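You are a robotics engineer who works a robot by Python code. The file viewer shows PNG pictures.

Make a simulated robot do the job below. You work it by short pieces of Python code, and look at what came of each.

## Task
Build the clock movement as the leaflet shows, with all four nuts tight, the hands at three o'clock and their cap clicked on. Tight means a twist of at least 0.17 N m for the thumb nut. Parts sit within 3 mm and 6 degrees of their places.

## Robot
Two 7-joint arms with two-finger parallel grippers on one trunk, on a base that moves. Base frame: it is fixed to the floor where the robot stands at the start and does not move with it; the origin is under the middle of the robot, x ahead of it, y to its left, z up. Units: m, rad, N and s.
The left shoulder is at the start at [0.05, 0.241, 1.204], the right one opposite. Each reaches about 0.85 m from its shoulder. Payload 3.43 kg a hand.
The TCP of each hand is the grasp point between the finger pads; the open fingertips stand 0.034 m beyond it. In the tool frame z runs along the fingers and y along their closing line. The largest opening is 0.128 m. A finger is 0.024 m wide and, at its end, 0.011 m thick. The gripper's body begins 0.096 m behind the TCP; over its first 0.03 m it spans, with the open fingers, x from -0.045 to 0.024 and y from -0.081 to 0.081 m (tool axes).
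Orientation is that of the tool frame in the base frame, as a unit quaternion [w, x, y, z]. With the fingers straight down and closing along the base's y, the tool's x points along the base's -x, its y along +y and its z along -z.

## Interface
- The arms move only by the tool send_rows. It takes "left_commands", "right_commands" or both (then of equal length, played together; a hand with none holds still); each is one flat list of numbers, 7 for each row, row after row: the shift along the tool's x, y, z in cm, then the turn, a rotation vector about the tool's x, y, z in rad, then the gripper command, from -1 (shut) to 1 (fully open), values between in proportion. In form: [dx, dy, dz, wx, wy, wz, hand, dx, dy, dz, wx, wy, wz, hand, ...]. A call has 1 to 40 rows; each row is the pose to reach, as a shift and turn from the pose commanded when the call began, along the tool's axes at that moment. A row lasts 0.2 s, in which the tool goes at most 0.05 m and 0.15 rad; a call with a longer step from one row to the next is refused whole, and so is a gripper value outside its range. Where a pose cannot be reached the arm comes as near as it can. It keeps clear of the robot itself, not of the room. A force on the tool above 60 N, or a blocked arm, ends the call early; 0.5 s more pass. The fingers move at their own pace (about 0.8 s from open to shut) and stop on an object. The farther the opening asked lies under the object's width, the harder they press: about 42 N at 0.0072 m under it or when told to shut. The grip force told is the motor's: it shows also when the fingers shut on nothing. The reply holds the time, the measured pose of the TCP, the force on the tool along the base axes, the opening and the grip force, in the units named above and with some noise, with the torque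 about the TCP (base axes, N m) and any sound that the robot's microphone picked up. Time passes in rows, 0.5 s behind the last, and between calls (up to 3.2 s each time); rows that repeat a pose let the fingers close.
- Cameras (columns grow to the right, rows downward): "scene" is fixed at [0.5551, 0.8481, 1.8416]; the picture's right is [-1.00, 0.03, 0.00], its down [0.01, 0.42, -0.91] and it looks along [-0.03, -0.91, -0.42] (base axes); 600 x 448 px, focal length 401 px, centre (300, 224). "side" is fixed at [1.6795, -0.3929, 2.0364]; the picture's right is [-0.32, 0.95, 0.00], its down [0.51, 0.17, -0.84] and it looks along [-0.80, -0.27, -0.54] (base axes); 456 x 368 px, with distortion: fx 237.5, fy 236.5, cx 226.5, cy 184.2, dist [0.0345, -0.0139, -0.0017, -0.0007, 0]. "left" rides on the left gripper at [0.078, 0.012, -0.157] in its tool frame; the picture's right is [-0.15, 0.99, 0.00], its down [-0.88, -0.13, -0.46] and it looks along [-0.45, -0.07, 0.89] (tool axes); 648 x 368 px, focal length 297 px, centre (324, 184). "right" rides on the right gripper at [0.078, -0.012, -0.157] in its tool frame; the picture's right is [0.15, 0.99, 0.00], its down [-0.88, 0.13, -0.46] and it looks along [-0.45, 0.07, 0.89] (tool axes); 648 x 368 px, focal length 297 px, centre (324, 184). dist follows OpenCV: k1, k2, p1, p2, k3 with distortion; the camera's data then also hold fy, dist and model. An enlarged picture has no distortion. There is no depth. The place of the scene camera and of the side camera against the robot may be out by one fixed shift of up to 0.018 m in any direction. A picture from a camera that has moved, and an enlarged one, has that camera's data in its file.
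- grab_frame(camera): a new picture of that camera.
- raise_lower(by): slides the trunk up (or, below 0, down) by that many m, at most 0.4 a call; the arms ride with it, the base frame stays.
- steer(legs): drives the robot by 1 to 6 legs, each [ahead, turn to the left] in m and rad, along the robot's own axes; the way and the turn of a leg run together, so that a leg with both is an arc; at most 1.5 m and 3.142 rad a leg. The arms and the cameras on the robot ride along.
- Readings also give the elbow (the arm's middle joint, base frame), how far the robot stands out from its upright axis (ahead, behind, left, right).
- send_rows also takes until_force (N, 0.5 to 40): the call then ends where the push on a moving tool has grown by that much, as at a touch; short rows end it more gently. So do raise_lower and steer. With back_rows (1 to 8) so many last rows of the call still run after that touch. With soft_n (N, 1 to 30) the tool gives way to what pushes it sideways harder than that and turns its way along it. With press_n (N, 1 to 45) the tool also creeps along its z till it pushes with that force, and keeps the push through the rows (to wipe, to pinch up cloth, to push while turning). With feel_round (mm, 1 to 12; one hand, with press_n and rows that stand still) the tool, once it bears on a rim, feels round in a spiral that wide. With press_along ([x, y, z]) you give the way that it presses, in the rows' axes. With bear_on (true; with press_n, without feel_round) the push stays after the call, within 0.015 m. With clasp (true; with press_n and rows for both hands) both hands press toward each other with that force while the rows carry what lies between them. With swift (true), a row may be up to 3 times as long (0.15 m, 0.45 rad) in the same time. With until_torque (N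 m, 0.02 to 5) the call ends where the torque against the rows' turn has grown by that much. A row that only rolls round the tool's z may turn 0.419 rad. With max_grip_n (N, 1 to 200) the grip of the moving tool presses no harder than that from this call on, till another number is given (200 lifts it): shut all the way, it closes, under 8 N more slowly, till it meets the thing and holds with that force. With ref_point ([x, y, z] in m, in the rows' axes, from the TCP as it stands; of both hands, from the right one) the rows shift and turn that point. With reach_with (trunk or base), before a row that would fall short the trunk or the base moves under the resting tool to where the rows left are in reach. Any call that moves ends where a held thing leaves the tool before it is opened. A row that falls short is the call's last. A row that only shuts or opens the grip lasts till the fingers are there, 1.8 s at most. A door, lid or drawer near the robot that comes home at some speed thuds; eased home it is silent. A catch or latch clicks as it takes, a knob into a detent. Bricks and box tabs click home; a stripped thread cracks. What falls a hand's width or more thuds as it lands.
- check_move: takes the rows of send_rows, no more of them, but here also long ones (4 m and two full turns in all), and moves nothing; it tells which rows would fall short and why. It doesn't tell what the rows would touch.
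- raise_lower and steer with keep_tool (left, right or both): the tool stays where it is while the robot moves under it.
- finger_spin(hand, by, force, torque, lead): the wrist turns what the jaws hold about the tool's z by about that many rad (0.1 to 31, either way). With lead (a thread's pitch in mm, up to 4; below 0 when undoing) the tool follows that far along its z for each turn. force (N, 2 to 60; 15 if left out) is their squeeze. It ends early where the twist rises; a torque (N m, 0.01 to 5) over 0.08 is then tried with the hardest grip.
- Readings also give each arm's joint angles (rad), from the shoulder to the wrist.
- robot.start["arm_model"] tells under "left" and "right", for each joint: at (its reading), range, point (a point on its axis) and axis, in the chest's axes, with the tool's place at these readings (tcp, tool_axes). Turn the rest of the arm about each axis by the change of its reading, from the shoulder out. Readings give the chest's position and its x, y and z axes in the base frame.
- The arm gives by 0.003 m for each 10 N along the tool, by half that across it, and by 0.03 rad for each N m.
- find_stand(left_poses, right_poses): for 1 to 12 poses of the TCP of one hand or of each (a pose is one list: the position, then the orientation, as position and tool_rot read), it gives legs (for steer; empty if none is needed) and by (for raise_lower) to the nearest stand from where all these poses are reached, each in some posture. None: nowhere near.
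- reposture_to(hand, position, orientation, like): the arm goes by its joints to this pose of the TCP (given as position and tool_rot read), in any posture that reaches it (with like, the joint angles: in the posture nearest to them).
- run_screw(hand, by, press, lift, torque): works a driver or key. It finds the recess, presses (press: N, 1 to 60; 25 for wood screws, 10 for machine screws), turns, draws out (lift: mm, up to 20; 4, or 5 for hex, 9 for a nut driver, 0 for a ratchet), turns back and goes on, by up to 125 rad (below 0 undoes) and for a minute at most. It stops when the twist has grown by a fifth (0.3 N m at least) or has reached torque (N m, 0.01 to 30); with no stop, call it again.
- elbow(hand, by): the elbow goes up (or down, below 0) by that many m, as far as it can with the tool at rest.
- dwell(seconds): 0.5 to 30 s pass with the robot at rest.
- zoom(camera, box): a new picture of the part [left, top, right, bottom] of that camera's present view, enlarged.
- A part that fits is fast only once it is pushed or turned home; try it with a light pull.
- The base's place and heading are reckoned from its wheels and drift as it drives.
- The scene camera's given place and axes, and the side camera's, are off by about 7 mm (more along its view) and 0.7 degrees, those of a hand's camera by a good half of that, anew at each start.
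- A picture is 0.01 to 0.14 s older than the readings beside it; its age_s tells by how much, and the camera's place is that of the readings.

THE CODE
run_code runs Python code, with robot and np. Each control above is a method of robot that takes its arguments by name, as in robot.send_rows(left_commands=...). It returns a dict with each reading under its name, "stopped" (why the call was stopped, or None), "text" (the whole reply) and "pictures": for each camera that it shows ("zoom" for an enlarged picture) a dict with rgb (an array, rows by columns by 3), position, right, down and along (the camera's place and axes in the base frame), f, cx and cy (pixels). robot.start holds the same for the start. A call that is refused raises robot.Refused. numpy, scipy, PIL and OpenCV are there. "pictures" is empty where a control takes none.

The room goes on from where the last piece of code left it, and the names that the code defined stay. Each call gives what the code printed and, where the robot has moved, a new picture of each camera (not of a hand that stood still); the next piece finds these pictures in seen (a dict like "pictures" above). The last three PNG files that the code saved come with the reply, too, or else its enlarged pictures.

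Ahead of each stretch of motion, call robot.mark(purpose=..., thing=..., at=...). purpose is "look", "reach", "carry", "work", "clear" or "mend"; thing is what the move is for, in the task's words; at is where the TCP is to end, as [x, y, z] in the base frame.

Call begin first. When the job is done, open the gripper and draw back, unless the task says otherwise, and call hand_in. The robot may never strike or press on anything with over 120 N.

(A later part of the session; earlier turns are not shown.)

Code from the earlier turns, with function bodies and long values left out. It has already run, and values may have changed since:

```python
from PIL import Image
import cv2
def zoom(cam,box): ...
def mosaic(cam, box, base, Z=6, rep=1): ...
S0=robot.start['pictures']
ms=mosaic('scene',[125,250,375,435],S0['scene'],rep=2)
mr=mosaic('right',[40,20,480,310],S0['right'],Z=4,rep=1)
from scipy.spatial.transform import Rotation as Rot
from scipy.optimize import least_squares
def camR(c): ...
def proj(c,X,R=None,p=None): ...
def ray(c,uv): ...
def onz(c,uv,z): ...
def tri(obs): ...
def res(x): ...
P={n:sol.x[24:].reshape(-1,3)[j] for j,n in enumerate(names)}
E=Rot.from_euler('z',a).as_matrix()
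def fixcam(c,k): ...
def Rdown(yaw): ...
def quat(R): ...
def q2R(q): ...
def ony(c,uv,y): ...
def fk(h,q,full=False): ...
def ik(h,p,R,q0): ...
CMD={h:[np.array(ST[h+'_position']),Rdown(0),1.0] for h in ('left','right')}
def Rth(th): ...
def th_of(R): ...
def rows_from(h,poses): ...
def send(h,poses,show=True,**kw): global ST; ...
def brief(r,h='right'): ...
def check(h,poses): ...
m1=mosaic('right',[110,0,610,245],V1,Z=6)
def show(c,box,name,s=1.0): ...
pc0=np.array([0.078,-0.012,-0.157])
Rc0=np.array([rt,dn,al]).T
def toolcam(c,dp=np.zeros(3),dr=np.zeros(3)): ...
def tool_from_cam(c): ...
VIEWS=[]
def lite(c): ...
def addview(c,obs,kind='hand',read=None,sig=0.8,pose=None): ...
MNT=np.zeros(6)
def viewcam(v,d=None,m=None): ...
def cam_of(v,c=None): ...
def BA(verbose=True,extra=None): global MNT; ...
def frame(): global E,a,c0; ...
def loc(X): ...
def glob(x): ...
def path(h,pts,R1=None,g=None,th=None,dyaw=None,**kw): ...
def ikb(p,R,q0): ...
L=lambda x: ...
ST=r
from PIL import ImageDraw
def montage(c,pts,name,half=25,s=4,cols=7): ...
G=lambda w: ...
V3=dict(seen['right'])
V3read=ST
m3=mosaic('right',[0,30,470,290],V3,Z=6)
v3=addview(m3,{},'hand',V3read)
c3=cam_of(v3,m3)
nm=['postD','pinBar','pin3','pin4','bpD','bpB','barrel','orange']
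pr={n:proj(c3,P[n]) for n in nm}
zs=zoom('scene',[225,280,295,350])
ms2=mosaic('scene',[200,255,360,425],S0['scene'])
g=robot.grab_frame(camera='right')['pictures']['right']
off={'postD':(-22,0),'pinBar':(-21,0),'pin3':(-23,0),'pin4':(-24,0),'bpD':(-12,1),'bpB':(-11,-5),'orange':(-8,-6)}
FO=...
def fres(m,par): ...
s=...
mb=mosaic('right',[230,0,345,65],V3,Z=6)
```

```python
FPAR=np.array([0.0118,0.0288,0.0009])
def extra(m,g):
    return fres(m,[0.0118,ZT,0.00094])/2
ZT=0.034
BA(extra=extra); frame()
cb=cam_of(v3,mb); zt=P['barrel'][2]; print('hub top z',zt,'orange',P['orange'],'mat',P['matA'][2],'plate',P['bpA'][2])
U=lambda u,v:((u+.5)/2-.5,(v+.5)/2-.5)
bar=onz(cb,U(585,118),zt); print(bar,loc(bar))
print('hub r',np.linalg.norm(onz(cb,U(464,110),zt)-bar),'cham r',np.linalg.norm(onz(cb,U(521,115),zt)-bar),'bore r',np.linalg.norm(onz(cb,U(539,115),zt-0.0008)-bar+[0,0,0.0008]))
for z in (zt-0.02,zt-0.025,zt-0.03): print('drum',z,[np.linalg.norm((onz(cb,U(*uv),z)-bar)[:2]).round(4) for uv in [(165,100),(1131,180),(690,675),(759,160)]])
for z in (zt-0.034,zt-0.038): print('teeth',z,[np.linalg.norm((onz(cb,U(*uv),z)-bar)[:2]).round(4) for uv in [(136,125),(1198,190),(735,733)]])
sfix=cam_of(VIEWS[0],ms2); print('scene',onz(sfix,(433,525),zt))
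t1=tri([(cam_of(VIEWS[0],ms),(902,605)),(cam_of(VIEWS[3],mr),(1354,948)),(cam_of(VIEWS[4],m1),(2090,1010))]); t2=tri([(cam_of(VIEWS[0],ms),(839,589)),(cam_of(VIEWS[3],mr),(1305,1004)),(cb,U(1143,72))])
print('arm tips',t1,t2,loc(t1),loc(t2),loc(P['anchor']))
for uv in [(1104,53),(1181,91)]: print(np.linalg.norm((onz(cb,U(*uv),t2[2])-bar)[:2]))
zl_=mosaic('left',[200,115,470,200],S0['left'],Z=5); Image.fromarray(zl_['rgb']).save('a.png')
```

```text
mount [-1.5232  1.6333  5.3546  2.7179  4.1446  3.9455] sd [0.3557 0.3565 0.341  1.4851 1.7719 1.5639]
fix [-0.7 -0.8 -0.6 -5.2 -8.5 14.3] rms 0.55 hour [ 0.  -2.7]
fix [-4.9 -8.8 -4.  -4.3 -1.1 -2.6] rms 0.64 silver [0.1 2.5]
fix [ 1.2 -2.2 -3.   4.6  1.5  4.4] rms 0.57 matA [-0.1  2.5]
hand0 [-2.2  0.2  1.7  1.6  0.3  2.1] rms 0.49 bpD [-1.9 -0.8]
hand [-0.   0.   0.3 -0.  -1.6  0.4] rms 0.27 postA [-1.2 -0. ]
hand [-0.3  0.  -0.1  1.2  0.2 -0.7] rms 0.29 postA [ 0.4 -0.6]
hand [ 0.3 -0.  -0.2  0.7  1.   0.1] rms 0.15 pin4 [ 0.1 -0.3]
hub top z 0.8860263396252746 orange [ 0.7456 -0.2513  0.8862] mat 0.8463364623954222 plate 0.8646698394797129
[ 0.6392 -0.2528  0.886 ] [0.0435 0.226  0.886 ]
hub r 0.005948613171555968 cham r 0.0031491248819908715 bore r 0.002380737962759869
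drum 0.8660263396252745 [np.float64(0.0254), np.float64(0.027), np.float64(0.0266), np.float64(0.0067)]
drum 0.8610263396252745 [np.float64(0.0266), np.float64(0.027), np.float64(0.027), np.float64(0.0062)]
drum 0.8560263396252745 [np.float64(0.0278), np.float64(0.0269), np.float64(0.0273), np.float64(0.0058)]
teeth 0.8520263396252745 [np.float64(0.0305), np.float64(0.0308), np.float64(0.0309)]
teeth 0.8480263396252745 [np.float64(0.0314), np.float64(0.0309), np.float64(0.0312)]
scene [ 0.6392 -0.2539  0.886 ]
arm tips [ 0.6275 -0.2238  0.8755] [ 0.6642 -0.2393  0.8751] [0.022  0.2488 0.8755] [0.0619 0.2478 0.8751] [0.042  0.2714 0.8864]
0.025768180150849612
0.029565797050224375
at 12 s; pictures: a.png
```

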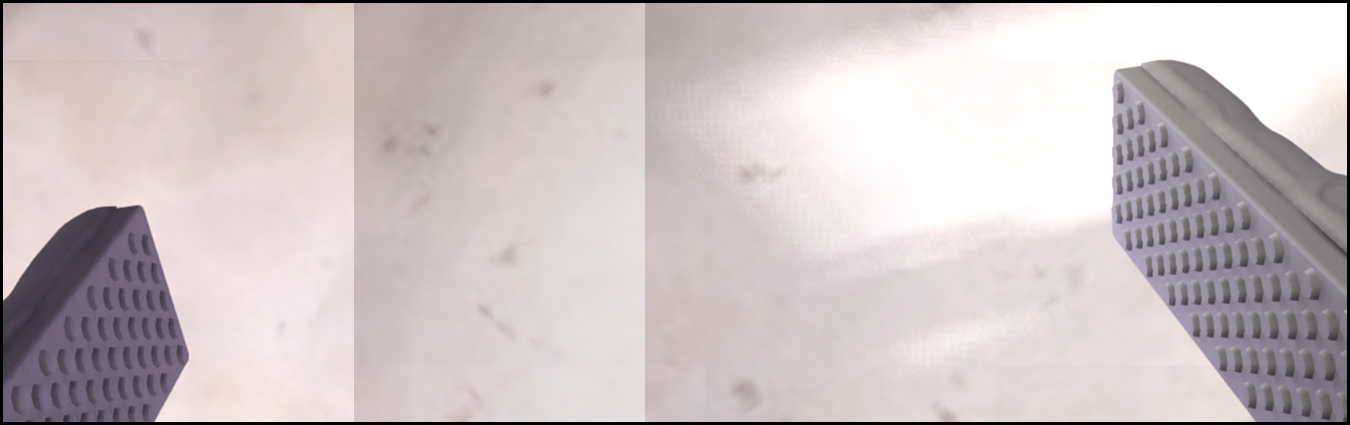

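```python
tl=dict(zl_); RcL=np.array([Rc0[:,0]*[-1,1,-1],Rc0[:,1]*[1,-1,1],Rc0[:,2]*[1,-1,1]]).T
tl.update(position=pc0*[1,-1,1],right=RcL[:,0],down=RcL[:,1],along=RcL[:,2])
for uv,y in [((143,205),-.0649),((188,357),-.0649),((1116,70),.0649),((1112,232),.0649)]: print(ony(tl,uv,y))
from scipy.ndimage import map_coordinates, gaussian_filter
F6=296.6*6
def virt(c):  # six-fold virtual camera for the whole frame
    c=lite(c); c.update(f=F6,cx=324.*6,cy=184.*6); return c
def tile(cv,X,Z=6):
    u,v=(proj(cv,X)+0.5)/6; w,h=648/Z,368/Z
    if not(2<u<646 and 2<v<366): return None
    l=min(max(u-w/2,0),648-w); t=min(max(v-h/2,0),368-h)
    z=zoom('right',[l,t,l+w,t+h]); z=dict(z); z.update({k:cv[k] for k in('position','right','down','along')}); return z
def rect(c,X,half,res,ax=np.eye(3)):
    n=int(round(half/res)); g=np.arange(-n,n+1)*res; A,B=np.meshgrid(g,g)
    uv=proj(c,X+A[...,None]*ax[:,0]+B[...,None]*ax[:,1]).astype(np.float32)
    return cv2.remap(c['rgb'].astype(np.float32),uv[...,0],uv[...,1],cv2.INTER_CUBIC,borderMode=cv2.BORDER_REPLICATE),n
def fitcirc(c,X,rs,search=0.002,res=0.00005,fitr=False,arc=None):
    """centre of level concentric circles (radii rs) near X; returns point, score, radii"""
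    X=np.asarray(X,float); im,n=rect(c,X,max(rs)*1.15+search+0.0004,res); im=cv2.GaussianBlur(im,(0,0),1.6)
    gx=cv2.Sobel(im,cv2.CV_32F,1,0)/8; gy=cv2.Sobel(im,cv2.CV_32F,0,1)/8
    an=np.linspace(0,2*np.pi,72,endpoint=False) if arc is None else np.radians(np.linspace(*arc,48)); cs,sn=np.cos(an),np.sin(an)
    def score(cx,cy,rr,order=0):
        tot=0
        for r in rr:
            x=(n+cx)[...,None]+r/res*cs; y=(n+cy)[...,None]+r/res*sn
            if order==0:
                xi=np.rint(x).astype(int); yi=np.rint(y).astype(int); a_=gx[yi,xi]; b_=gy[yi,xi]
            else:
                a_=np.stack([map_coordinates(gx[...,k],[y,x],order=1) for k in range(3)],-1); b_=np.stack([map_coordinates(gy[...,k],[y,x],order=1) for k in range(3)],-1)
            rad=np.linalg.norm(a_*cs[:,None]+b_*sn[:,None],axis=-1); tan=np.linalg.norm(-a_*sn[:,None]+b_*cs[:,None],axis=-1)
            tot=tot+np.sqrt(np.maximum(rad-tan,0)).mean(-1)
        return tot/len(rr)
    m=int(search/res); g=np.arange(-m,m+1,2.); CX,CY=np.meshgrid(g,g); best=None
    for k in (np.linspace(0.88,1.12,13) if fitr else [1.0]):
        S=score(CX,CY,[r*k for r in rs]); i=np.unravel_index(S.argmax(),S.shape)
        if best is None or S[i]>best[0]: best=(S[i],CX[i],CY[i],k)
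    from scipy.optimize import minimize
    x0=np.array([best[1],best[2]]+[r*best[3]/res for r in rs])
    o=minimize(lambda x:-score(np.array([x[0]]),np.array([x[1]]),x[2:]*res,1)[0]+0.002*((x[2:]-x0[2:])**2).sum(),x0,method='Nelder-Mead',options=dict(initial_simplex=np.vstack([x0,x0+np.eye(len(x0))]),xatol=0.05,fatol=1e-4))
    return X+np.array([o.x[0],o.x[1],0])*res,-o.fun,o.x[2:]*res
def overlay(items,name='a.png',w=150,cols=8):
    n=len(items); im=Image.new('RGB',(w*min(cols,n),w*((n+cols-1)//cols)))
    for i,(k,c,X,rs) in enumerate(items):
        half=max(max(rs)*1.5,0.004); r_,m=rect(c,X,half,half/(w//2),np.array([[0,1,0],[1,0,0],[0,0,1.]]))
        t=Image.fromarray(np.clip(r_,0,255).astype(np.uint8)).crop((0,0,w,w)); d=ImageDraw.Draw(t)
        for r in rs:
            for an in np.linspace(0,2*np.pi,24,endpoint=False):
                x,y=m+r/half*(w//2)*np.cos(an),m+r/half*(w//2)*np.sin(an); d.point([(round(x),round(y))],fill=(0,255,0)); d.point([(round(x)+1,round(y))],fill=(0,255,0))
        d.text((2,2),k,fill=(0,255,255)); im.paste(t,((i%cols)*w,(i//cols)*w))
    im.save(name)
cv3=virt(cam_of(v3)); it=[]
for n,dz,rs in [('postD',0,[0.0022]),('pin3',-0.001,[0.002]),('pin4',-0.001,[0.002]),('pinBar',-0.001,[0.002]),('pin3',0,[0.001]),('orange',0,[0.006,0.00315])]:
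    X=P[n]+[0,0,dz]; t=tile(cv3,X); Y,s,rr=fitcirc(t,X,rs,fitr=True); print(n,((Y-X)*1e3).round(2),round(s,2),rr*1e3); it.append((n,t,Y,rr))
t=tile(cv3,bar); Y,s,rr=fitcirc(t,bar,[0.006,0.00315]); print(Y,s,rr); it.append(('bar',t,Y,rr)); P['barrel2']=Y
overlay(it)
print('bias',(v3['p']+v3['d'][:3]-CMD['right'][0])*1e3)
```

```text
[ 0.0118 -0.0649  0.0355]
[-0.0118 -0.0649  0.0344]
[0.0161 0.0649 0.0218]
[-0.0064  0.0649  0.0233]
postD [-0.01 -0.02  0.  ] 6.4 [1.9879]
pin3 [-0.14 -0.14  0.  ] 3.93 [1.9084]
pin4 [-0.04 -0.01  0.  ] 3.84 [1.8687]
pinBar [-0.16 -0.19  0.  ] 4.11 [1.9991]
pin3 [ 0.28 -0.06  0.  ] 3.49 [1.0681]
orange [-0.05 -0.04  0.  ] 5.53 [5.9864 3.1761]
[ 0.6391 -0.2529  0.886 ] 3.940684263708908 [0.006  0.0032]
bias [ 0.1983 -0.9695 -1.0533]
at 12 s; pictures: a.png
```

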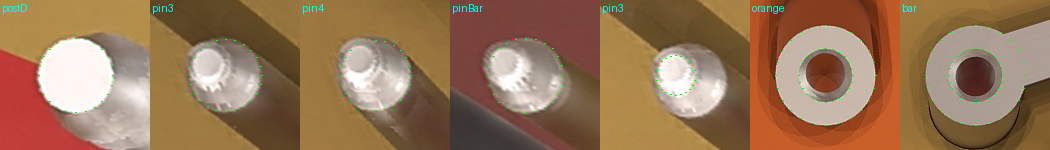

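```python
ZT=0.029
BA(verbose=False,extra=extra); frame(); print(MNT*1e3)
cb=cam_of(v3,mb); P['barrel2']=onz(cb,U(585,118),P['barrel'][2]); print(P['barrel2'],P['bpA'][2],P['pin3'][2],P['matA'][2])
FEAT={**{'post'+k:(0,[0.002]) for k in 'ABCD'},**{k:(-0.0009,[0.00195]) for k in ['pinC','pinBar','pin3','pin4','pinEsc','pinAnc']},
      **{k:(0,[0.006,0.00317]) for k in ['barrel2','gold','orange','silver','blue','anchor']}}
def occluded(cv,X,ptool,Rtool,w):
    # ray from the camera to X against gripper body and fingers (tool frame boxes)
    A=Rtool.T@(cv['position']-ptool); B=Rtool.T@(X-ptool); Q=A+np.linspace(0.02,1,400)[:,None]*(B-A)
    body=(Q[:,2]<-0.094)&(Q[:,2]>-0.16)&(Q[:,0]<0.027)&(Q[:,0]>-0.047)&(abs(Q[:,1])<0.086)
    thick=np.where(Q[:,2]>0.008,0.0135,0.023)
    fing=(Q[:,2]<0.031)&(Q[:,2]>-0.1)&(abs(Q[:,0])<0.0135)&(abs(Q[:,1])>w/2-0.0015)&(abs(Q[:,1])<w/2+thick)
    return body.any() or fing.any()
def pnp(v,wt=None):
    nm=list(v['obs']); X=np.array([P[n] for n in nm]); uv=np.array([v['obs'][n] for n in nm])
    def f(d):
        R,p=viewcam(v,d); e=((proj(v['c'],X,R,p)-uv)/1.0).ravel() if nm else np.zeros(0)
        return np.r_[np.sign(e)*np.sqrt(2*np.log1p(e*e/2)),d[:3]/v['sp'],d[3:]/v['sr']]
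    s=least_squares(f,np.zeros(6),x_scale=1e-3,loss='linear'); v['d']=s.x
    R,p=viewcam(v); return {n:(proj(v['c'],P[n],R,p)-v['obs'][n]).round(1) for n in nm}
def toolpose(v): return v['p']+v['d'][:3],Rot.from_rotvec(v['d'][3:]).as_matrix()@v['R']
def look(names,skip=(),minscore=2.8,keep=True,search=0.002):
    g=robot.grab_frame(camera='right')['pictures']['right']
    v=addview(virt(g),{},'hand',ST,sig=1.0); v['d']=np.zeros(6); cv=cam_of(v); it=[]
    for n in names:
        if n in skip: continue
        dz,rs=FEAT[n]; X=P[n]+[0,0,dz]
        if occluded(cv,X,v['p'],v['R'],ST['right_opening']): continue
        uv=proj(cv,X)
        if not(25<uv[0]<648*6-25 and 25<uv[1]<368*6-25): continue
        t=tile(cv,X); Y,s,rr=fitcirc(t,X,rs,search=search); it.append((n+' %.1f'%s,t,Y,rr))
        if s>minscore: v['obs'][n]=proj(cv,Y-[0,0,dz])
    e=pnp(v); print('pnp',(v['d']*1e3).round(1),{k:tuple(map(float,x)) for k,x in e.items()})
    if not keep or not v['obs']: VIEWS.pop()
    v['items']=it; p,R=toolpose(v)
    print('bias mm',((p-CMD['right'][0])*1e3).round(2),'rot',Rot.from_matrix(R@CMD['right'][1].T).as_rotvec().round(4))
    return v
def measure(v,X,rs,name='',**kw):
    cv=cam_of(v); t=tile(cv,X); Y,s,rr=fitcirc(t,X,rs,**kw); v['items'].append((name+' %.1f'%s,t,Y,rr)); p,R=toolpose(v)
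    print(name,'moved mm',((Y-X)*1e3).round(2),'score',round(s,1),'r',(rr*1e3).round(2),'in tool mm',(R.T@(Y-p)*1e3).round(2)); return Y
BASE=['postA','postB','postC','postD','pinC','pinBar','pin3','pin4','pinEsc','pinAnc']
tgt=P['barrel2']+[0,0,0.029+0.014]
robot.mark(purpose='reach',thing='barrel wheel (step 2)',at=L(tgt))
send('right',path('right',[tgt],th=100,g=G(0.022)))
```

```text
[-1.5263  1.6343  0.4433  2.7156  4.0132  3.9226]
[ 0.6392 -0.2528  0.8909] 0.869544649601836 0.9120712821802931 0.8511602568392598
t 13.8 pos [0.6375, -0.251, 0.9345] err mm [-1.7  1.8  0.6] rerr [-0.002 -0.001 -0.   ] th 100.0 F [0.0, -0.6, 0.3] T [-0.07, -0.01, 0.01] open 0.0276 gf 0.0 stop None
at 14 s; pictures: scene, right, side
```

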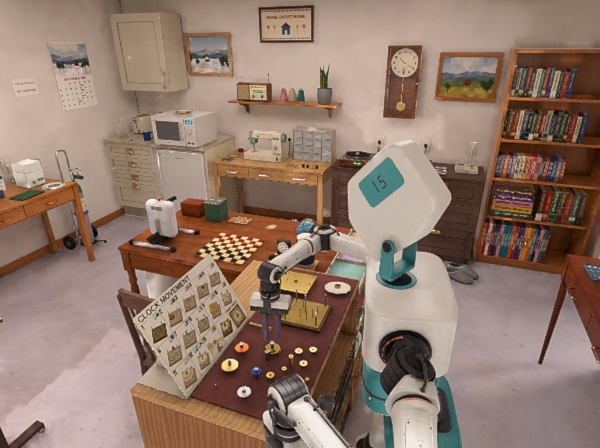

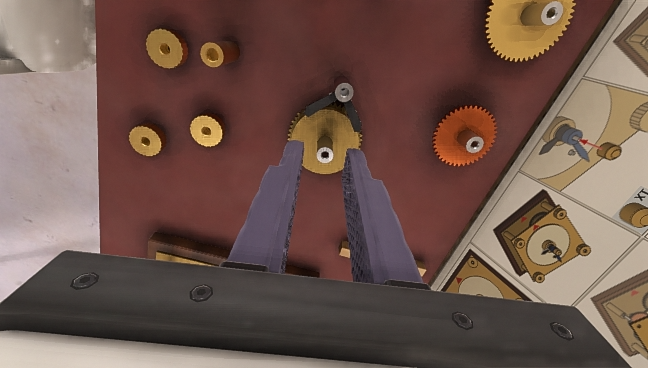

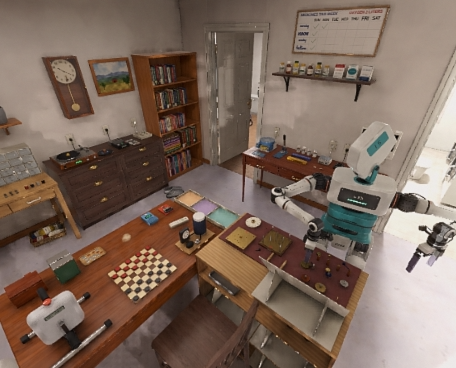

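```python
v=look(BASE+['gold','orange','anchor','blue','silver'])
Y=measure(v,P['barrel2'],[0.006,0.00317],'barrel'); overlay(v['items'])
Image.fromarray(zoom('right',[250,60,410,200])['rgb']).save('b.png')
```

```text
pnp [-0.  -0.6 -0.  -0.4  0.2 -0.2] {'gold': (-0.1, 0.0), 'orange': (0.0, 0.1), 'anchor': (0.1, 0.1)}
bias mm [-0.92  0.82  0.7 ] rot [-0.0015 -0.0006 -0.0015]
barrel moved mm [ 0.02 -0.41  0.  ] score 5.6 r [6.   3.18] in tool mm [-0.96  1.13 43.71]
at 14 s; pictures: a.png, b.png
```

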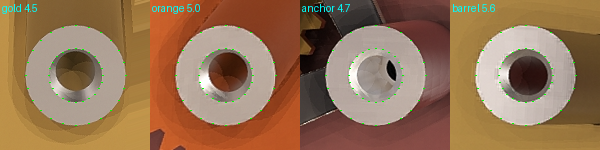

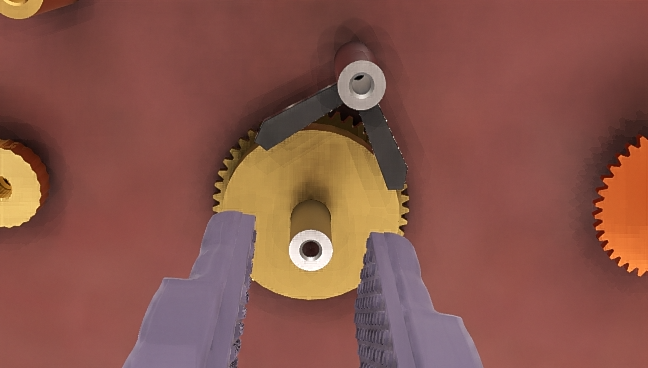

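```python
_path2=path
def path(h,pts,g=None,g_at=0.0,**kw):
    out=_path2(h,pts,g=g,**kw); g0=CMD[h][2]; g=g0 if g is None else g; n=len(out)
    return [(p,R,g if (i+1)/n>g_at else g0) for i,(p,R,_) in enumerate(out)]
def hold(n=1,g=None,base=None):
    p,R,g0=CMD['right'] if base is None else base[-1]
    return [(np.array(p),R,g0 if g is None else g)]*n
P['barrel2']=Y
p,R=toolpose(v); bias=p-CMD['right'][0]
TIP=0.029
tgt=Y+[0,0,TIP-0.015]-bias*[0.7,0.7,0]
robot.mark(purpose='reach',thing='barrel wheel (step 2)',at=L(tgt))
ps=path('right',[tgt],g=G(0.021),v=0.012)
send('right',ps+hold(1,base=ps)+hold(1,-1,ps),max_grip_n=20)
```

```text
t 16.1 pos [0.6389, -0.2531, 0.9053] err mm [-0.9  0.7  0.4] rerr [-0.002 -0.001 -0.   ] th 100.0 F [-0.6, 0.2, 0.2] T [0.03, -0.01, 0.0] open 0.011 gf 18.3 stop None
at 16 s; pictures: scene, right, side
```

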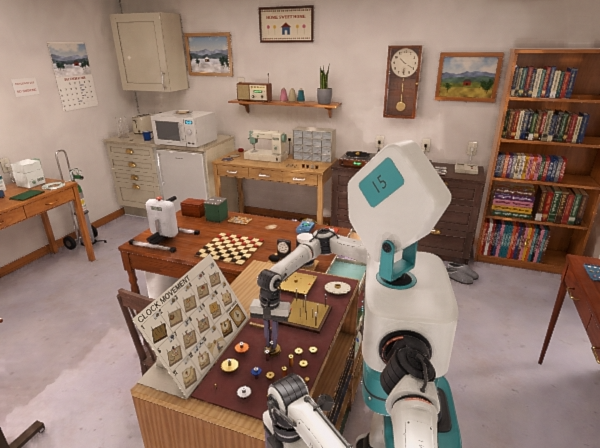

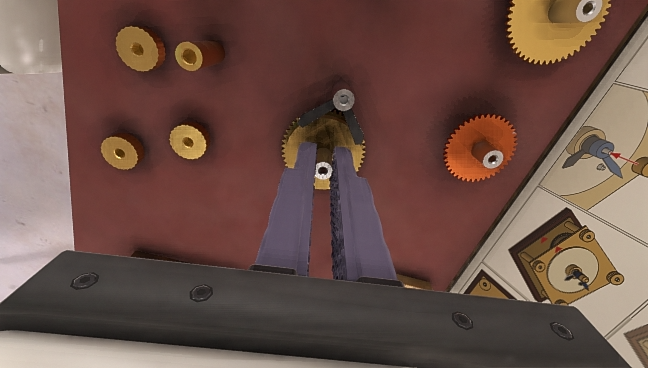

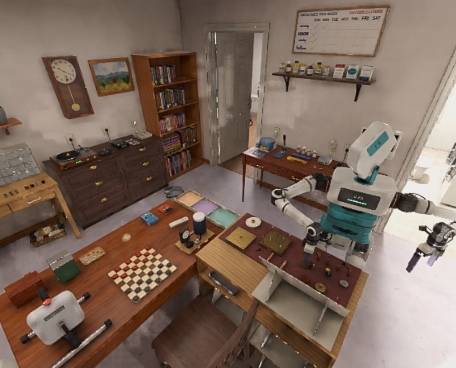

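```python
v=look(['gold','orange','anchor'])
Y=measure(v,P['barrel2'],[0.00317],'held'); p,R=toolpose(v); HELD=R.T@(Y-p)
overlay(v['items'])
p0=CMD['right'][0]; away=E@np.array([0,-1,0.])
dst=P['pinBar']+[0,0,0.040+0.006+HELD[2]]; zc=P['pinC'][2]+0.040+HELD[2]+0.014
print(HELD,dst,zc)
robot.mark(purpose='carry',thing='barrel wheel (step 2)',at=L(dst))
ps=path('right',[p0+[0,0,0.004],p0+away*0.016+[0,0,0.005]],v=0.008,blend=0.002)
save=CMD['right']; CMD['right']=list(ps[-1])
ps+=path('right',[p0+away*0.03+[0,0,0.05],np.r_[(p0+away*0.09)[:2],zc+0.005],np.r_[dst[:2],zc+0.005],dst],th=110,v=0.035,blend=0.02,rot_span=(0.2,0.8))
CMD['right']=save
print(len(ps)); send('right',ps)
```

```text
pnp [ 0.4 -0.  -0.1 -0.3  0.1 -0.5] {'gold': (-0.1, 0.0), 'orange': (0.1, 0.1), 'anchor': (0.1, -0.1)}
bias mm [0.46 0.77 0.36] rot [-0.0015 -0.0011  0.0001]
held moved mm [ 0.8  -0.07  0.  ] score 6.2 r [3.18] in tool mm [-0.29 -0.27 14.36]
[-0.0003 -0.0003  0.0144] [ 0.5248 -0.483   0.9726] 1.0179575690233458
17
t 20.0 pos [0.5252, -0.4817, 0.9725] err mm [ 0.4  1.3 -0.1] rerr [-0.    -0.003 -0.003] th 109.8 F [-0.4, 0.4, -1.7] T [0.0, -0.01, -0.04] open 0.0111 gf 17.8 stop None
at 20 s; pictures: scene, right, side, a.png
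```

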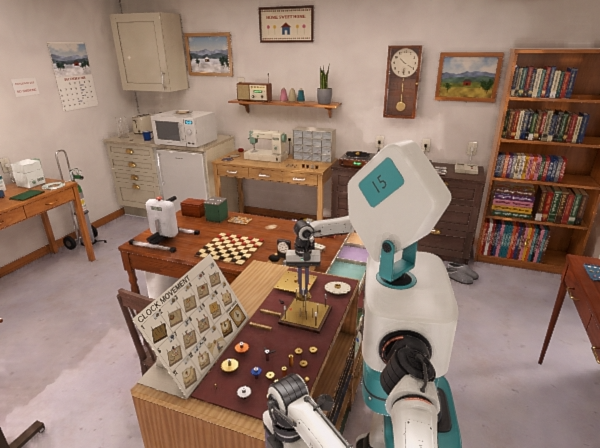

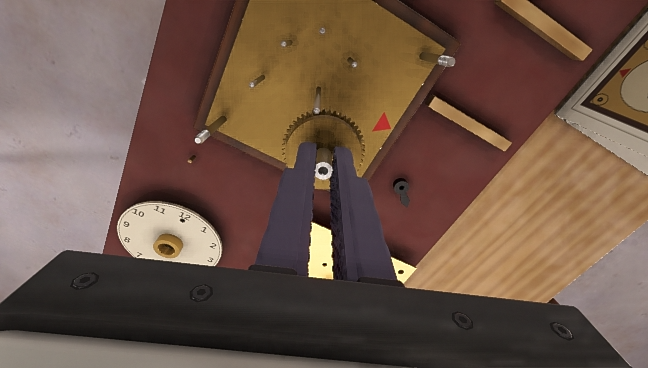

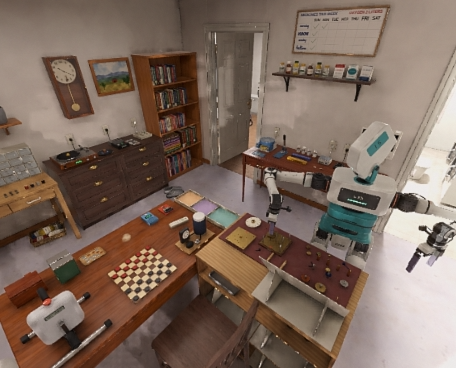

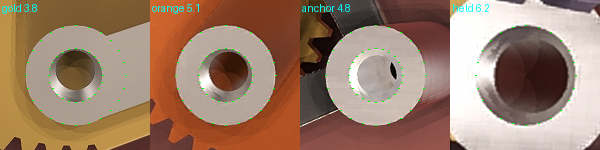

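```python
v=look(BASE,skip=['pinBar','postC'])
BA(verbose=False,extra=extra); frame(); print(MNT*1e3,(v['d']*1e3).round(2))
p,R=toolpose(v)
Y=measure(v,p+R@HELD,[0.00317],'held')
Yd=measure(v,p+R@(HELD+[0,0,0.027]),[0.027],'drum',res=0.0001,arc=(20,160))
print('to pin mm',(P['pinBar']-Y)*1e3,(P['pinBar']-Yd)*1e3)
overlay(v['items'])
Image.fromarray(zoom('right',[260,90,390,190])['rgb']).save('b.png')
Image.fromarray(zoom('scene',[265,270,345,335])['rgb']).save('c.png')
```

```text
pnp [-0.5  0.  -1.7 -1.9  1.1  0. ] {'postA': (-0.2, -0.1), 'postD': (-0.6, 0.3), 'pinC': (0.8, -0.8), 'pin3': (-0.9, -0.3), 'pin4': (-0.4, -0.0), 'pinEsc': (0.6, 0.7), 'pinAnc': (0.5, 0.0)}
bias mm [-0.48  0.65 -1.3 ] rot [-0.0008 -0.0021 -0.0025]
[-1.3811  1.6936  0.5089  3.1585  3.1736  3.4952] [-0.35  0.11 -1.16 -1.17  0.59  0.43]
held moved mm [ 0.13 -0.    0.  ] score 6.6 r [3.18] in tool mm [-0.29 -0.14 14.36]
drum moved mm [ 0.23 -0.49  0.  ] score 2.1 r [27.15] in tool mm [-0.78 -0.02 41.36]
to pin mm [  0.5986  -0.3438 -44.6618] [  0.4285   0.1485 -17.6618]
at 20 s; pictures: a.png, b.png, c.png
```

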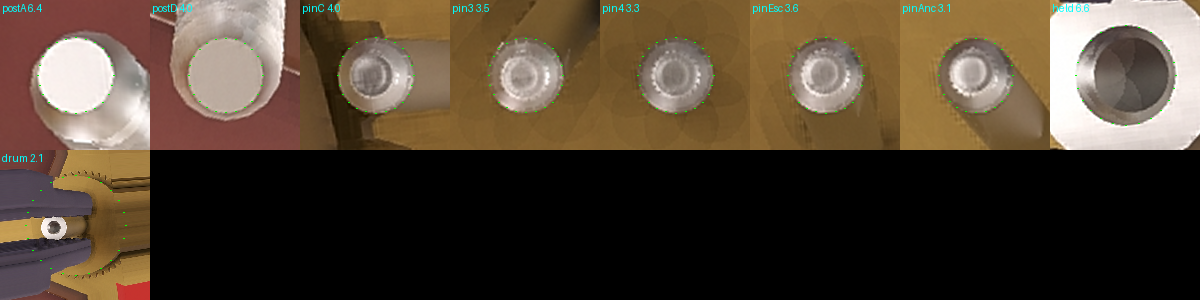

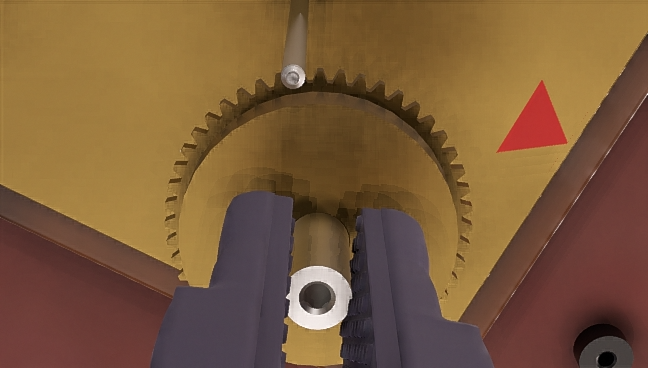

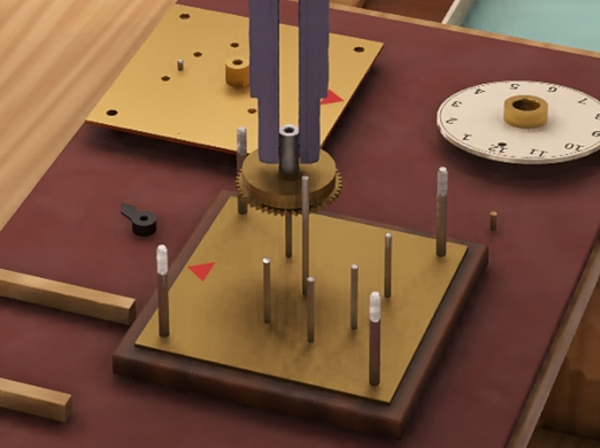

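```python
def descend(dxy,dz,f=4,step=0.005,first=0.002,**kw):
    p0,R,g=CMD['right']; p1=p0+np.r_[dxy[:2],-first]; n=int(np.ceil((dz-first)/step))
    ps=[(p1,R,g)]+[(p1-[0,0,(dz-first)*k/n],R,g) for k in range(1,n+1)]
    r=send('right',ps,until_force=f,**kw)
    if r['stopped']: print(r['text'][:400])
    return r
d=P['pinBar']-Y; d[:2]=[0.00055,-0.0002]
dz=Y[2]-(P['bpA'][2]+0.040)+0.0015
robot.mark(purpose='carry',thing='barrel wheel (step 2)',at=L(CMD['right'][0]-[0,0,dz]))
r=descend(d,dz)
```

```text
t 22.6 pos [0.5255, -0.4828, 0.9235] err mm [ 0.1  0.4 -0.2] rerr [ 0.001 -0.001 -0.003] th 109.8 F [-0.7, 0.6, -1.4] T [0.01, 0.07, -0.02] open 0.0111 gf 18.4 stop None
at 23 s; pictures: scene, right, side
```

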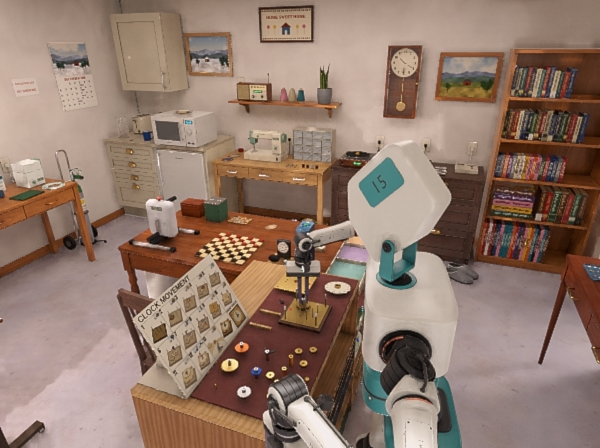

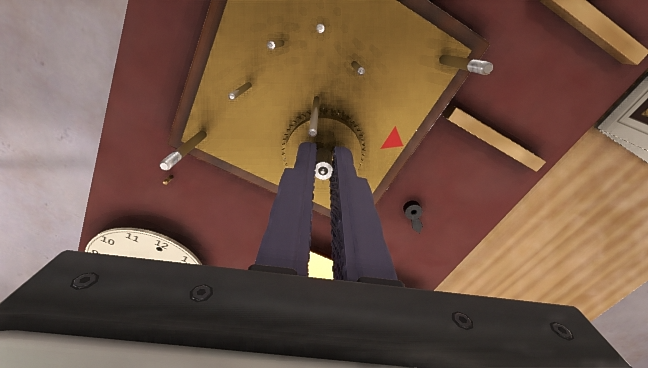

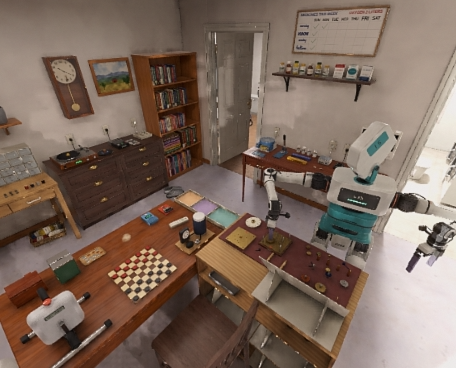

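```python
v=look(BASE,skip=['pinBar','postC'])
p,R=toolpose(v)
Y=measure(v,p+R@HELD,[0.00317],'held'); print(Y,P['pinBar'],P['bpA'])
overlay(v['items'])
Image.fromarray(zoom('right',[270,110,378,190])['rgb']).save('b.png')
Image.fromarray(zoom('scene',[265,270,345,335])['rgb']).save('c.png')
```

```text
pnp [-0.2  0.1 -0.3 -0.7  0.8  0.4] {'postA': (-0.2, 0.2), 'postD': (0.1, 0.2), 'pinC': (0.3, -0.2), 'pin3': (-0.6, -0.3), 'pin4': (-0.3, -0.1), 'pinEsc': (0.3, 0.3), 'pinAnc': (0.3, -0.1)}
bias mm [-0.06  0.06  0.54] rot [ 0.0003 -0.0012 -0.0025]
held moved mm [0.14 0.01 0.  ] score 8.0 r [3.16] in tool mm [-0.28 -0.13 14.36]
[ 0.5252 -0.4834  0.9099] [ 0.525  -0.4829  0.9128] [ 0.4196 -0.4898  0.8701]
at 23 s; pictures: a.png, b.png, c.png
```

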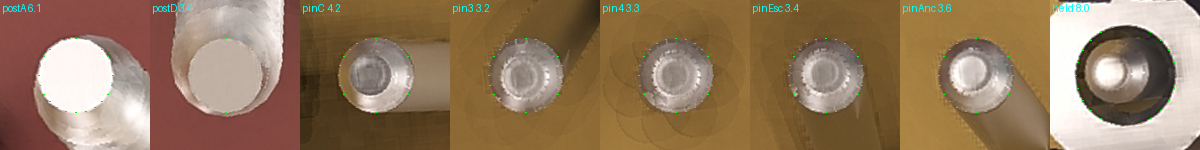

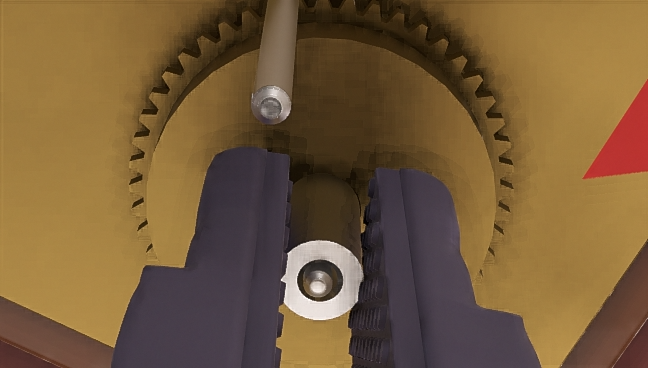

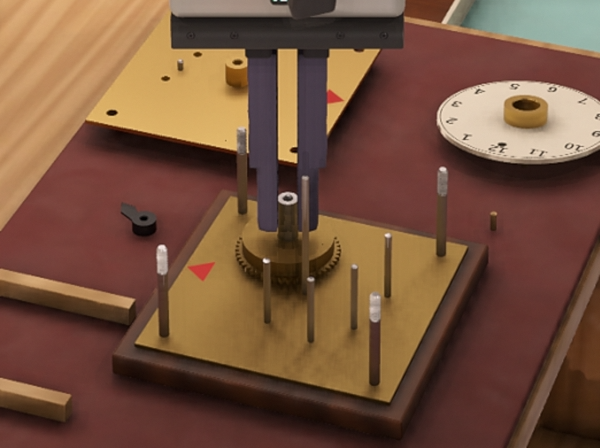

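```python
def release(thing,w=0.022,zup=1.0,extra_pts=(),v=0.035):
    p0=CMD['right'][0]; top=np.r_[p0[:2],zup]
    robot.mark(purpose='clear',thing=thing,at=L(top))
    ps=hold(1,G(w)); save=CMD['right']; CMD['right']=list(ps[-1]); ps+=path('right',[top],v=v); CMD['right']=save
    return send('right',ps)
def reach(thing,tgt,th,w,zc=None,via=None):
    p0=CMD['right'][0]; zc=max(p0[2],tgt[2]) if zc is None else zc
    robot.mark(purpose='reach',thing=thing,at=L(tgt))
    pts=([] if abs(zc-p0[2])<0.002 else [np.r_[p0[:2],zc]])+([np.r_[tgt[:2],zc]] if via is None else via)+[tgt]
    return send('right',path('right',pts,th=th,g=G(w),v=0.045,blend=0.05,rot_span=(0,0.9),g_at=0.15))
release('barrel wheel (step 2)',zup=0.998)
reach('yellow centre wheel (step 3)',P['gold']+[0,0,TIP+0.013],110,0.022)
```

```text
t 24.3 pos [0.5259, -0.4834, 0.9985] err mm [ 0.5 -0.2  0.5] rerr [-0.    -0.003 -0.003] th 109.8 F [0.3, 0.2, -0.6] T [0.01, -0.02, 0.02] open 0.0219 gf 0.1 stop None
t 27.4 pos [0.7762, -0.1724, 0.9354] err mm [ 0.1 -0.4  1.5] rerr [ 0.001 -0.001 -0.004] th 109.8 F [-0.3, 0.1, -0.5] T [0.02, 0.03, -0.03] open 0.0219 gf 0.0 stop None
at 27 s; pictures: scene, right, side
```

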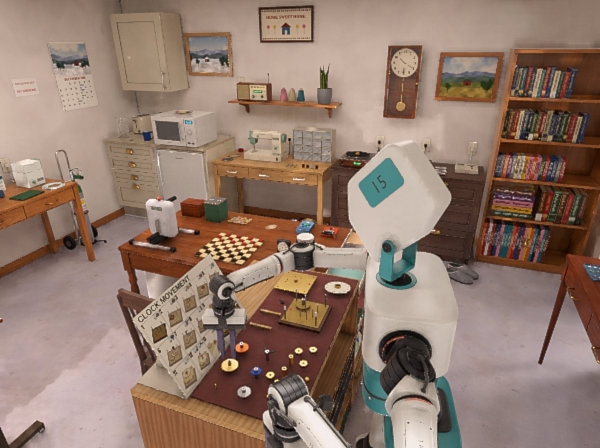

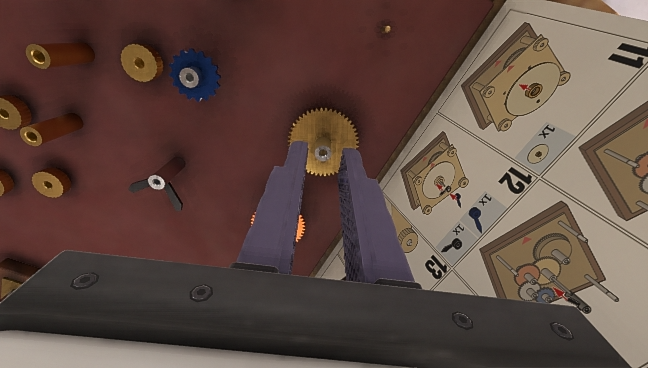

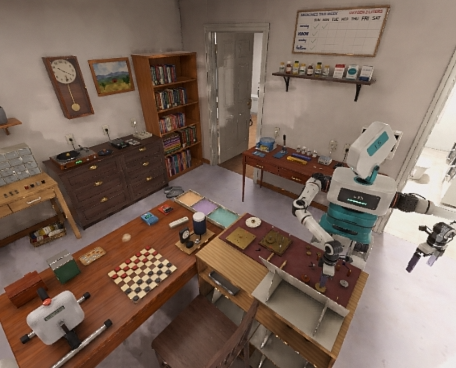

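```python
v=look(['orange','anchor','blue','silver','gold']+BASE,skip=['pinBar'])
Y=measure(v,P['gold'],[0.006,0.00317],'gold'); overlay(v['items'])
zg=zoom('right',[255,90,395,190]); Image.fromarray(zg['rgb']).save('b.png')
zs=zoom('scene',[215,330,315,405]); Image.fromarray(zs['rgb']).resize((1200,896),Image.LANCZOS).save('c.png')
```

```text
pnp [ 0.  -0.  -0.2 -0.8 -0.1 -0.3] {'anchor': (0.1, 1.3), 'blue': (0.7, -1.0), 'gold': (-1.2, 0.1)}
bias mm [ 0.54 -0.47  1.05] rot [ 0.0011 -0.0011 -0.0038]
gold moved mm [0.14 0.02 0.  ] score 4.0 r [5.98 3.17] in tool mm [ 0.43 -0.46 43.05]
at 27 s; pictures: a.png, b.png, c.png
```

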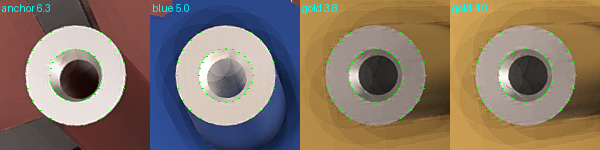

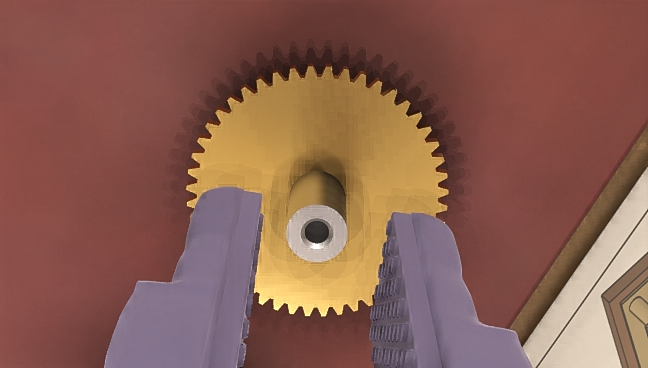

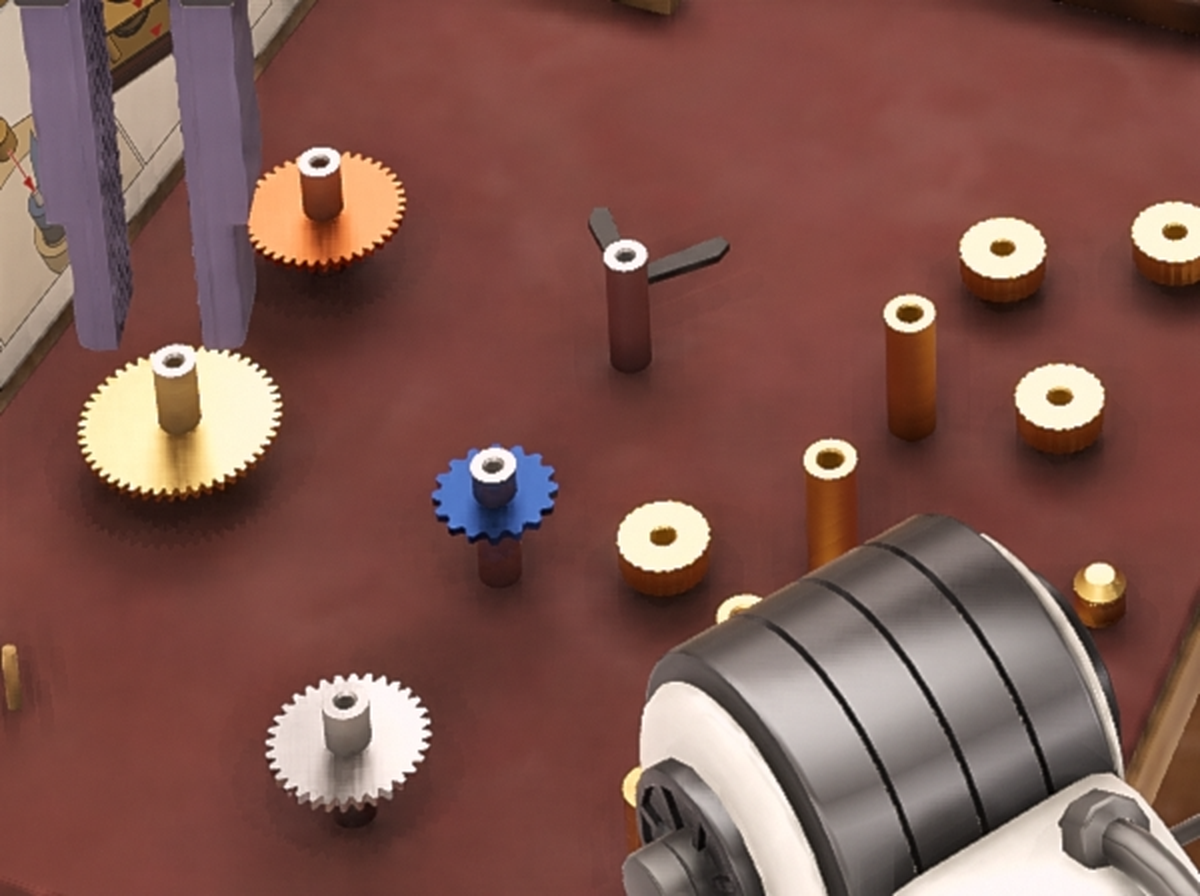

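```python
def grip(thing,Y,v,depth,force=20,until=None):
    p,R=toolpose(v); bias=p-CMD['right'][0]
    tgt=Y+[0,0,TIP-depth]-bias*[0.8,0.8,0.6]
    robot.mark(purpose='reach',thing=thing,at=L(tgt))
    ps=path('right',[tgt],v=0.012)
    return send('right',ps+hold(1,base=ps)+hold(1,-1,ps),max_grip_n=force)
def inhand(Y,rs,names,**kw):
    global HELD
    v=look(names,**kw); Y2=measure(v,Y,rs,'held'); p,R=toolpose(v); HELD=R.T@(Y2-p); return v
def carry(thing,top,length,th,gap=0.005,zclear=None,lift=0.03,via=None):
    p0=CMD['right'][0]; R1=Rth(th); dst=top+[0,0,length+gap]-R1@HELD
    zc=max((P['pinC'][2]+0.012 if zclear is None else zclear)+length+HELD[2],dst[2]+0.008)
    robot.mark(purpose='carry',thing=thing,at=L(dst))
    pts=[np.r_[p0[:2],zc]]+([] if via is None else [np.r_[x[:2],zc] for x in via])+[np.r_[dst[:2],zc],dst]
    ps=path('right',[p0+[0,0,0.006]],v=0.005,nmin=1); save=CMD['right']; CMD['right']=list(ps[-1])
    Ltot=np.linalg.norm(dst[:2]-p0[:2])+2*zc-p0[2]-dst[2]
    ps+=path('right',pts,th=th,v=0.04,blend=min(0.04,zc-p0[2]-lift),rot_span=(min(0.3,(lift+0.01)/Ltot),0.92)); CMD['right']=save
    return send('right',ps)
P['gold']=Y
grip('yellow centre wheel (step 3)',Y,v,0.017)
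v=inhand(Y,[0.00317],['anchor','blue','silver','orange'])
assert 0.009<ST['right_opening']<0.013 and v['items'][-1][0]>'held 3'
carry('yellow centre wheel (step 3)',P['pinC'],0.040,110,gap=0.005)
```

```text
t 29.9 pos [0.776, -0.1729, 0.9038] err mm [ 0.1 -1.3  0.5] rerr [ 0.001 -0.001 -0.004] th 109.8 F [-0.5, 1.3, -0.1] T [0.0, -0.01, -0.03] open 0.0107 gf 20.2 stop None
pnp [-0.   0.5 -0.   0.  -0.  -0.4] {'anchor': (0.0, 0.0), 'blue': (-0.0, -0.2)}
bias mm [ 0.42 -0.5   1.11] rot [ 0.0026 -0.0013 -0.0036]
held moved mm [-0.13 -0.03  0.  ] score 5.3 r [3.18] in tool mm [ 0.06 -0.14 12.48]
t 33.9 pos [0.5153, -0.4485, 1.0082] err mm [-1.1 -1.2  0.7] rerr [ 0.003 -0.003 -0.004] th 109.8 F [1.0, -0.1, -0.8] T [-0.01, -0.01, -0.01] open 0.0107 gf 20.4 stop None
at 34 s; pictures: scene, right, side, 292_zoom.png, 293_zoom.png, 294_zoom.png
```

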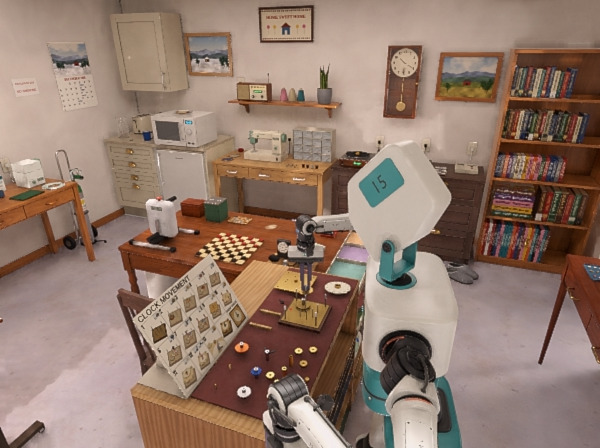

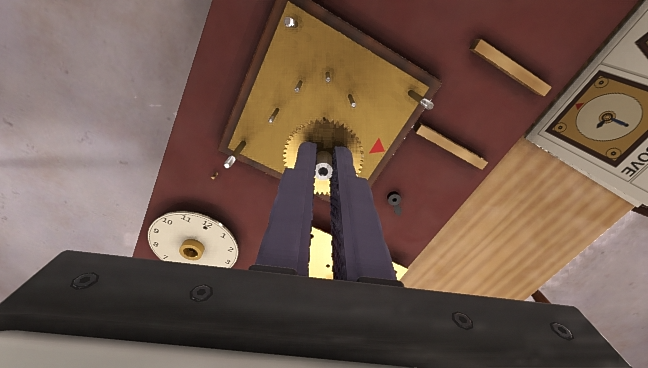

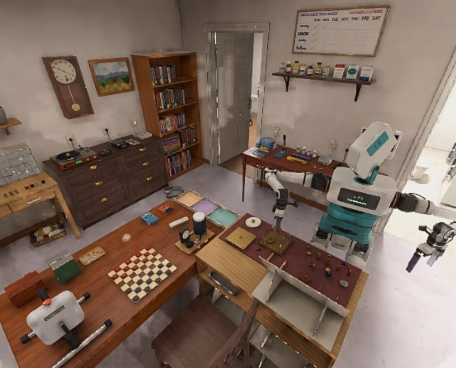

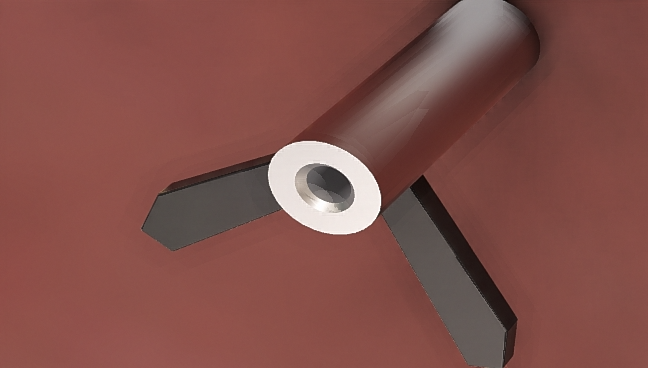

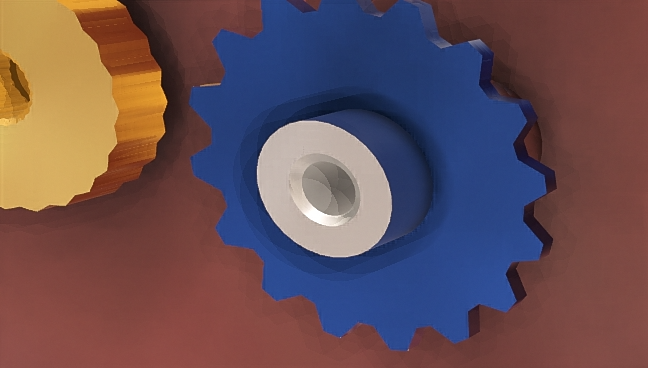

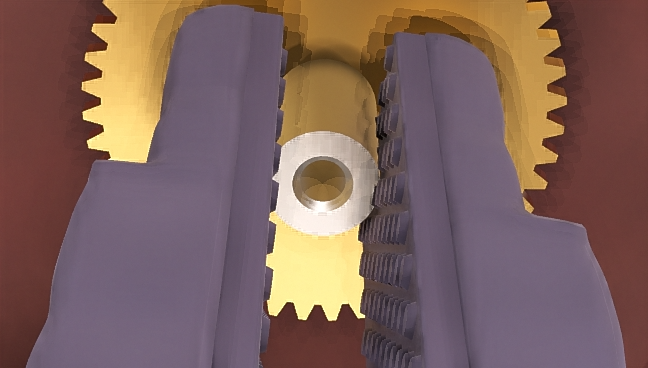

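```python
v=look(BASE,skip=['pinBar','pinC'])
p,R=toolpose(v)
Y=measure(v,p+R@HELD,[0.00317],'held'); print('to pin mm',(P['pinC']-Y)*1e3)
overlay(v['items'])
Image.fromarray(zoom('right',[260,90,390,190])['rgb']).save('b.png')
Image.fromarray(zoom('scene',[265,260,345,335])['rgb']).save('c.png')
```

```text
pnp [ 0.7  0.4 -0.3  0.7 -1.   0.9] {'postA': (-0.3, -0.0), 'postB': (-0.6, 0.7), 'postD': (0.1, -0.1), 'pin3': (0.1, -0.4), 'pin4': (0.2, -0.1), 'pinEsc': (0.6, 0.0), 'pinAnc': (0.2, -0.3)}
bias mm [-0.56 -0.92  0.96] rot [ 0.0033 -0.0036 -0.0024]
held moved mm [-0.    0.01  0.  ] score 7.0 r [3.17] in tool mm [ 0.07 -0.14 12.48]
to pin mm [  0.5216   0.8681 -45.9564]
at 34 s; pictures: a.png, b.png, c.png
```

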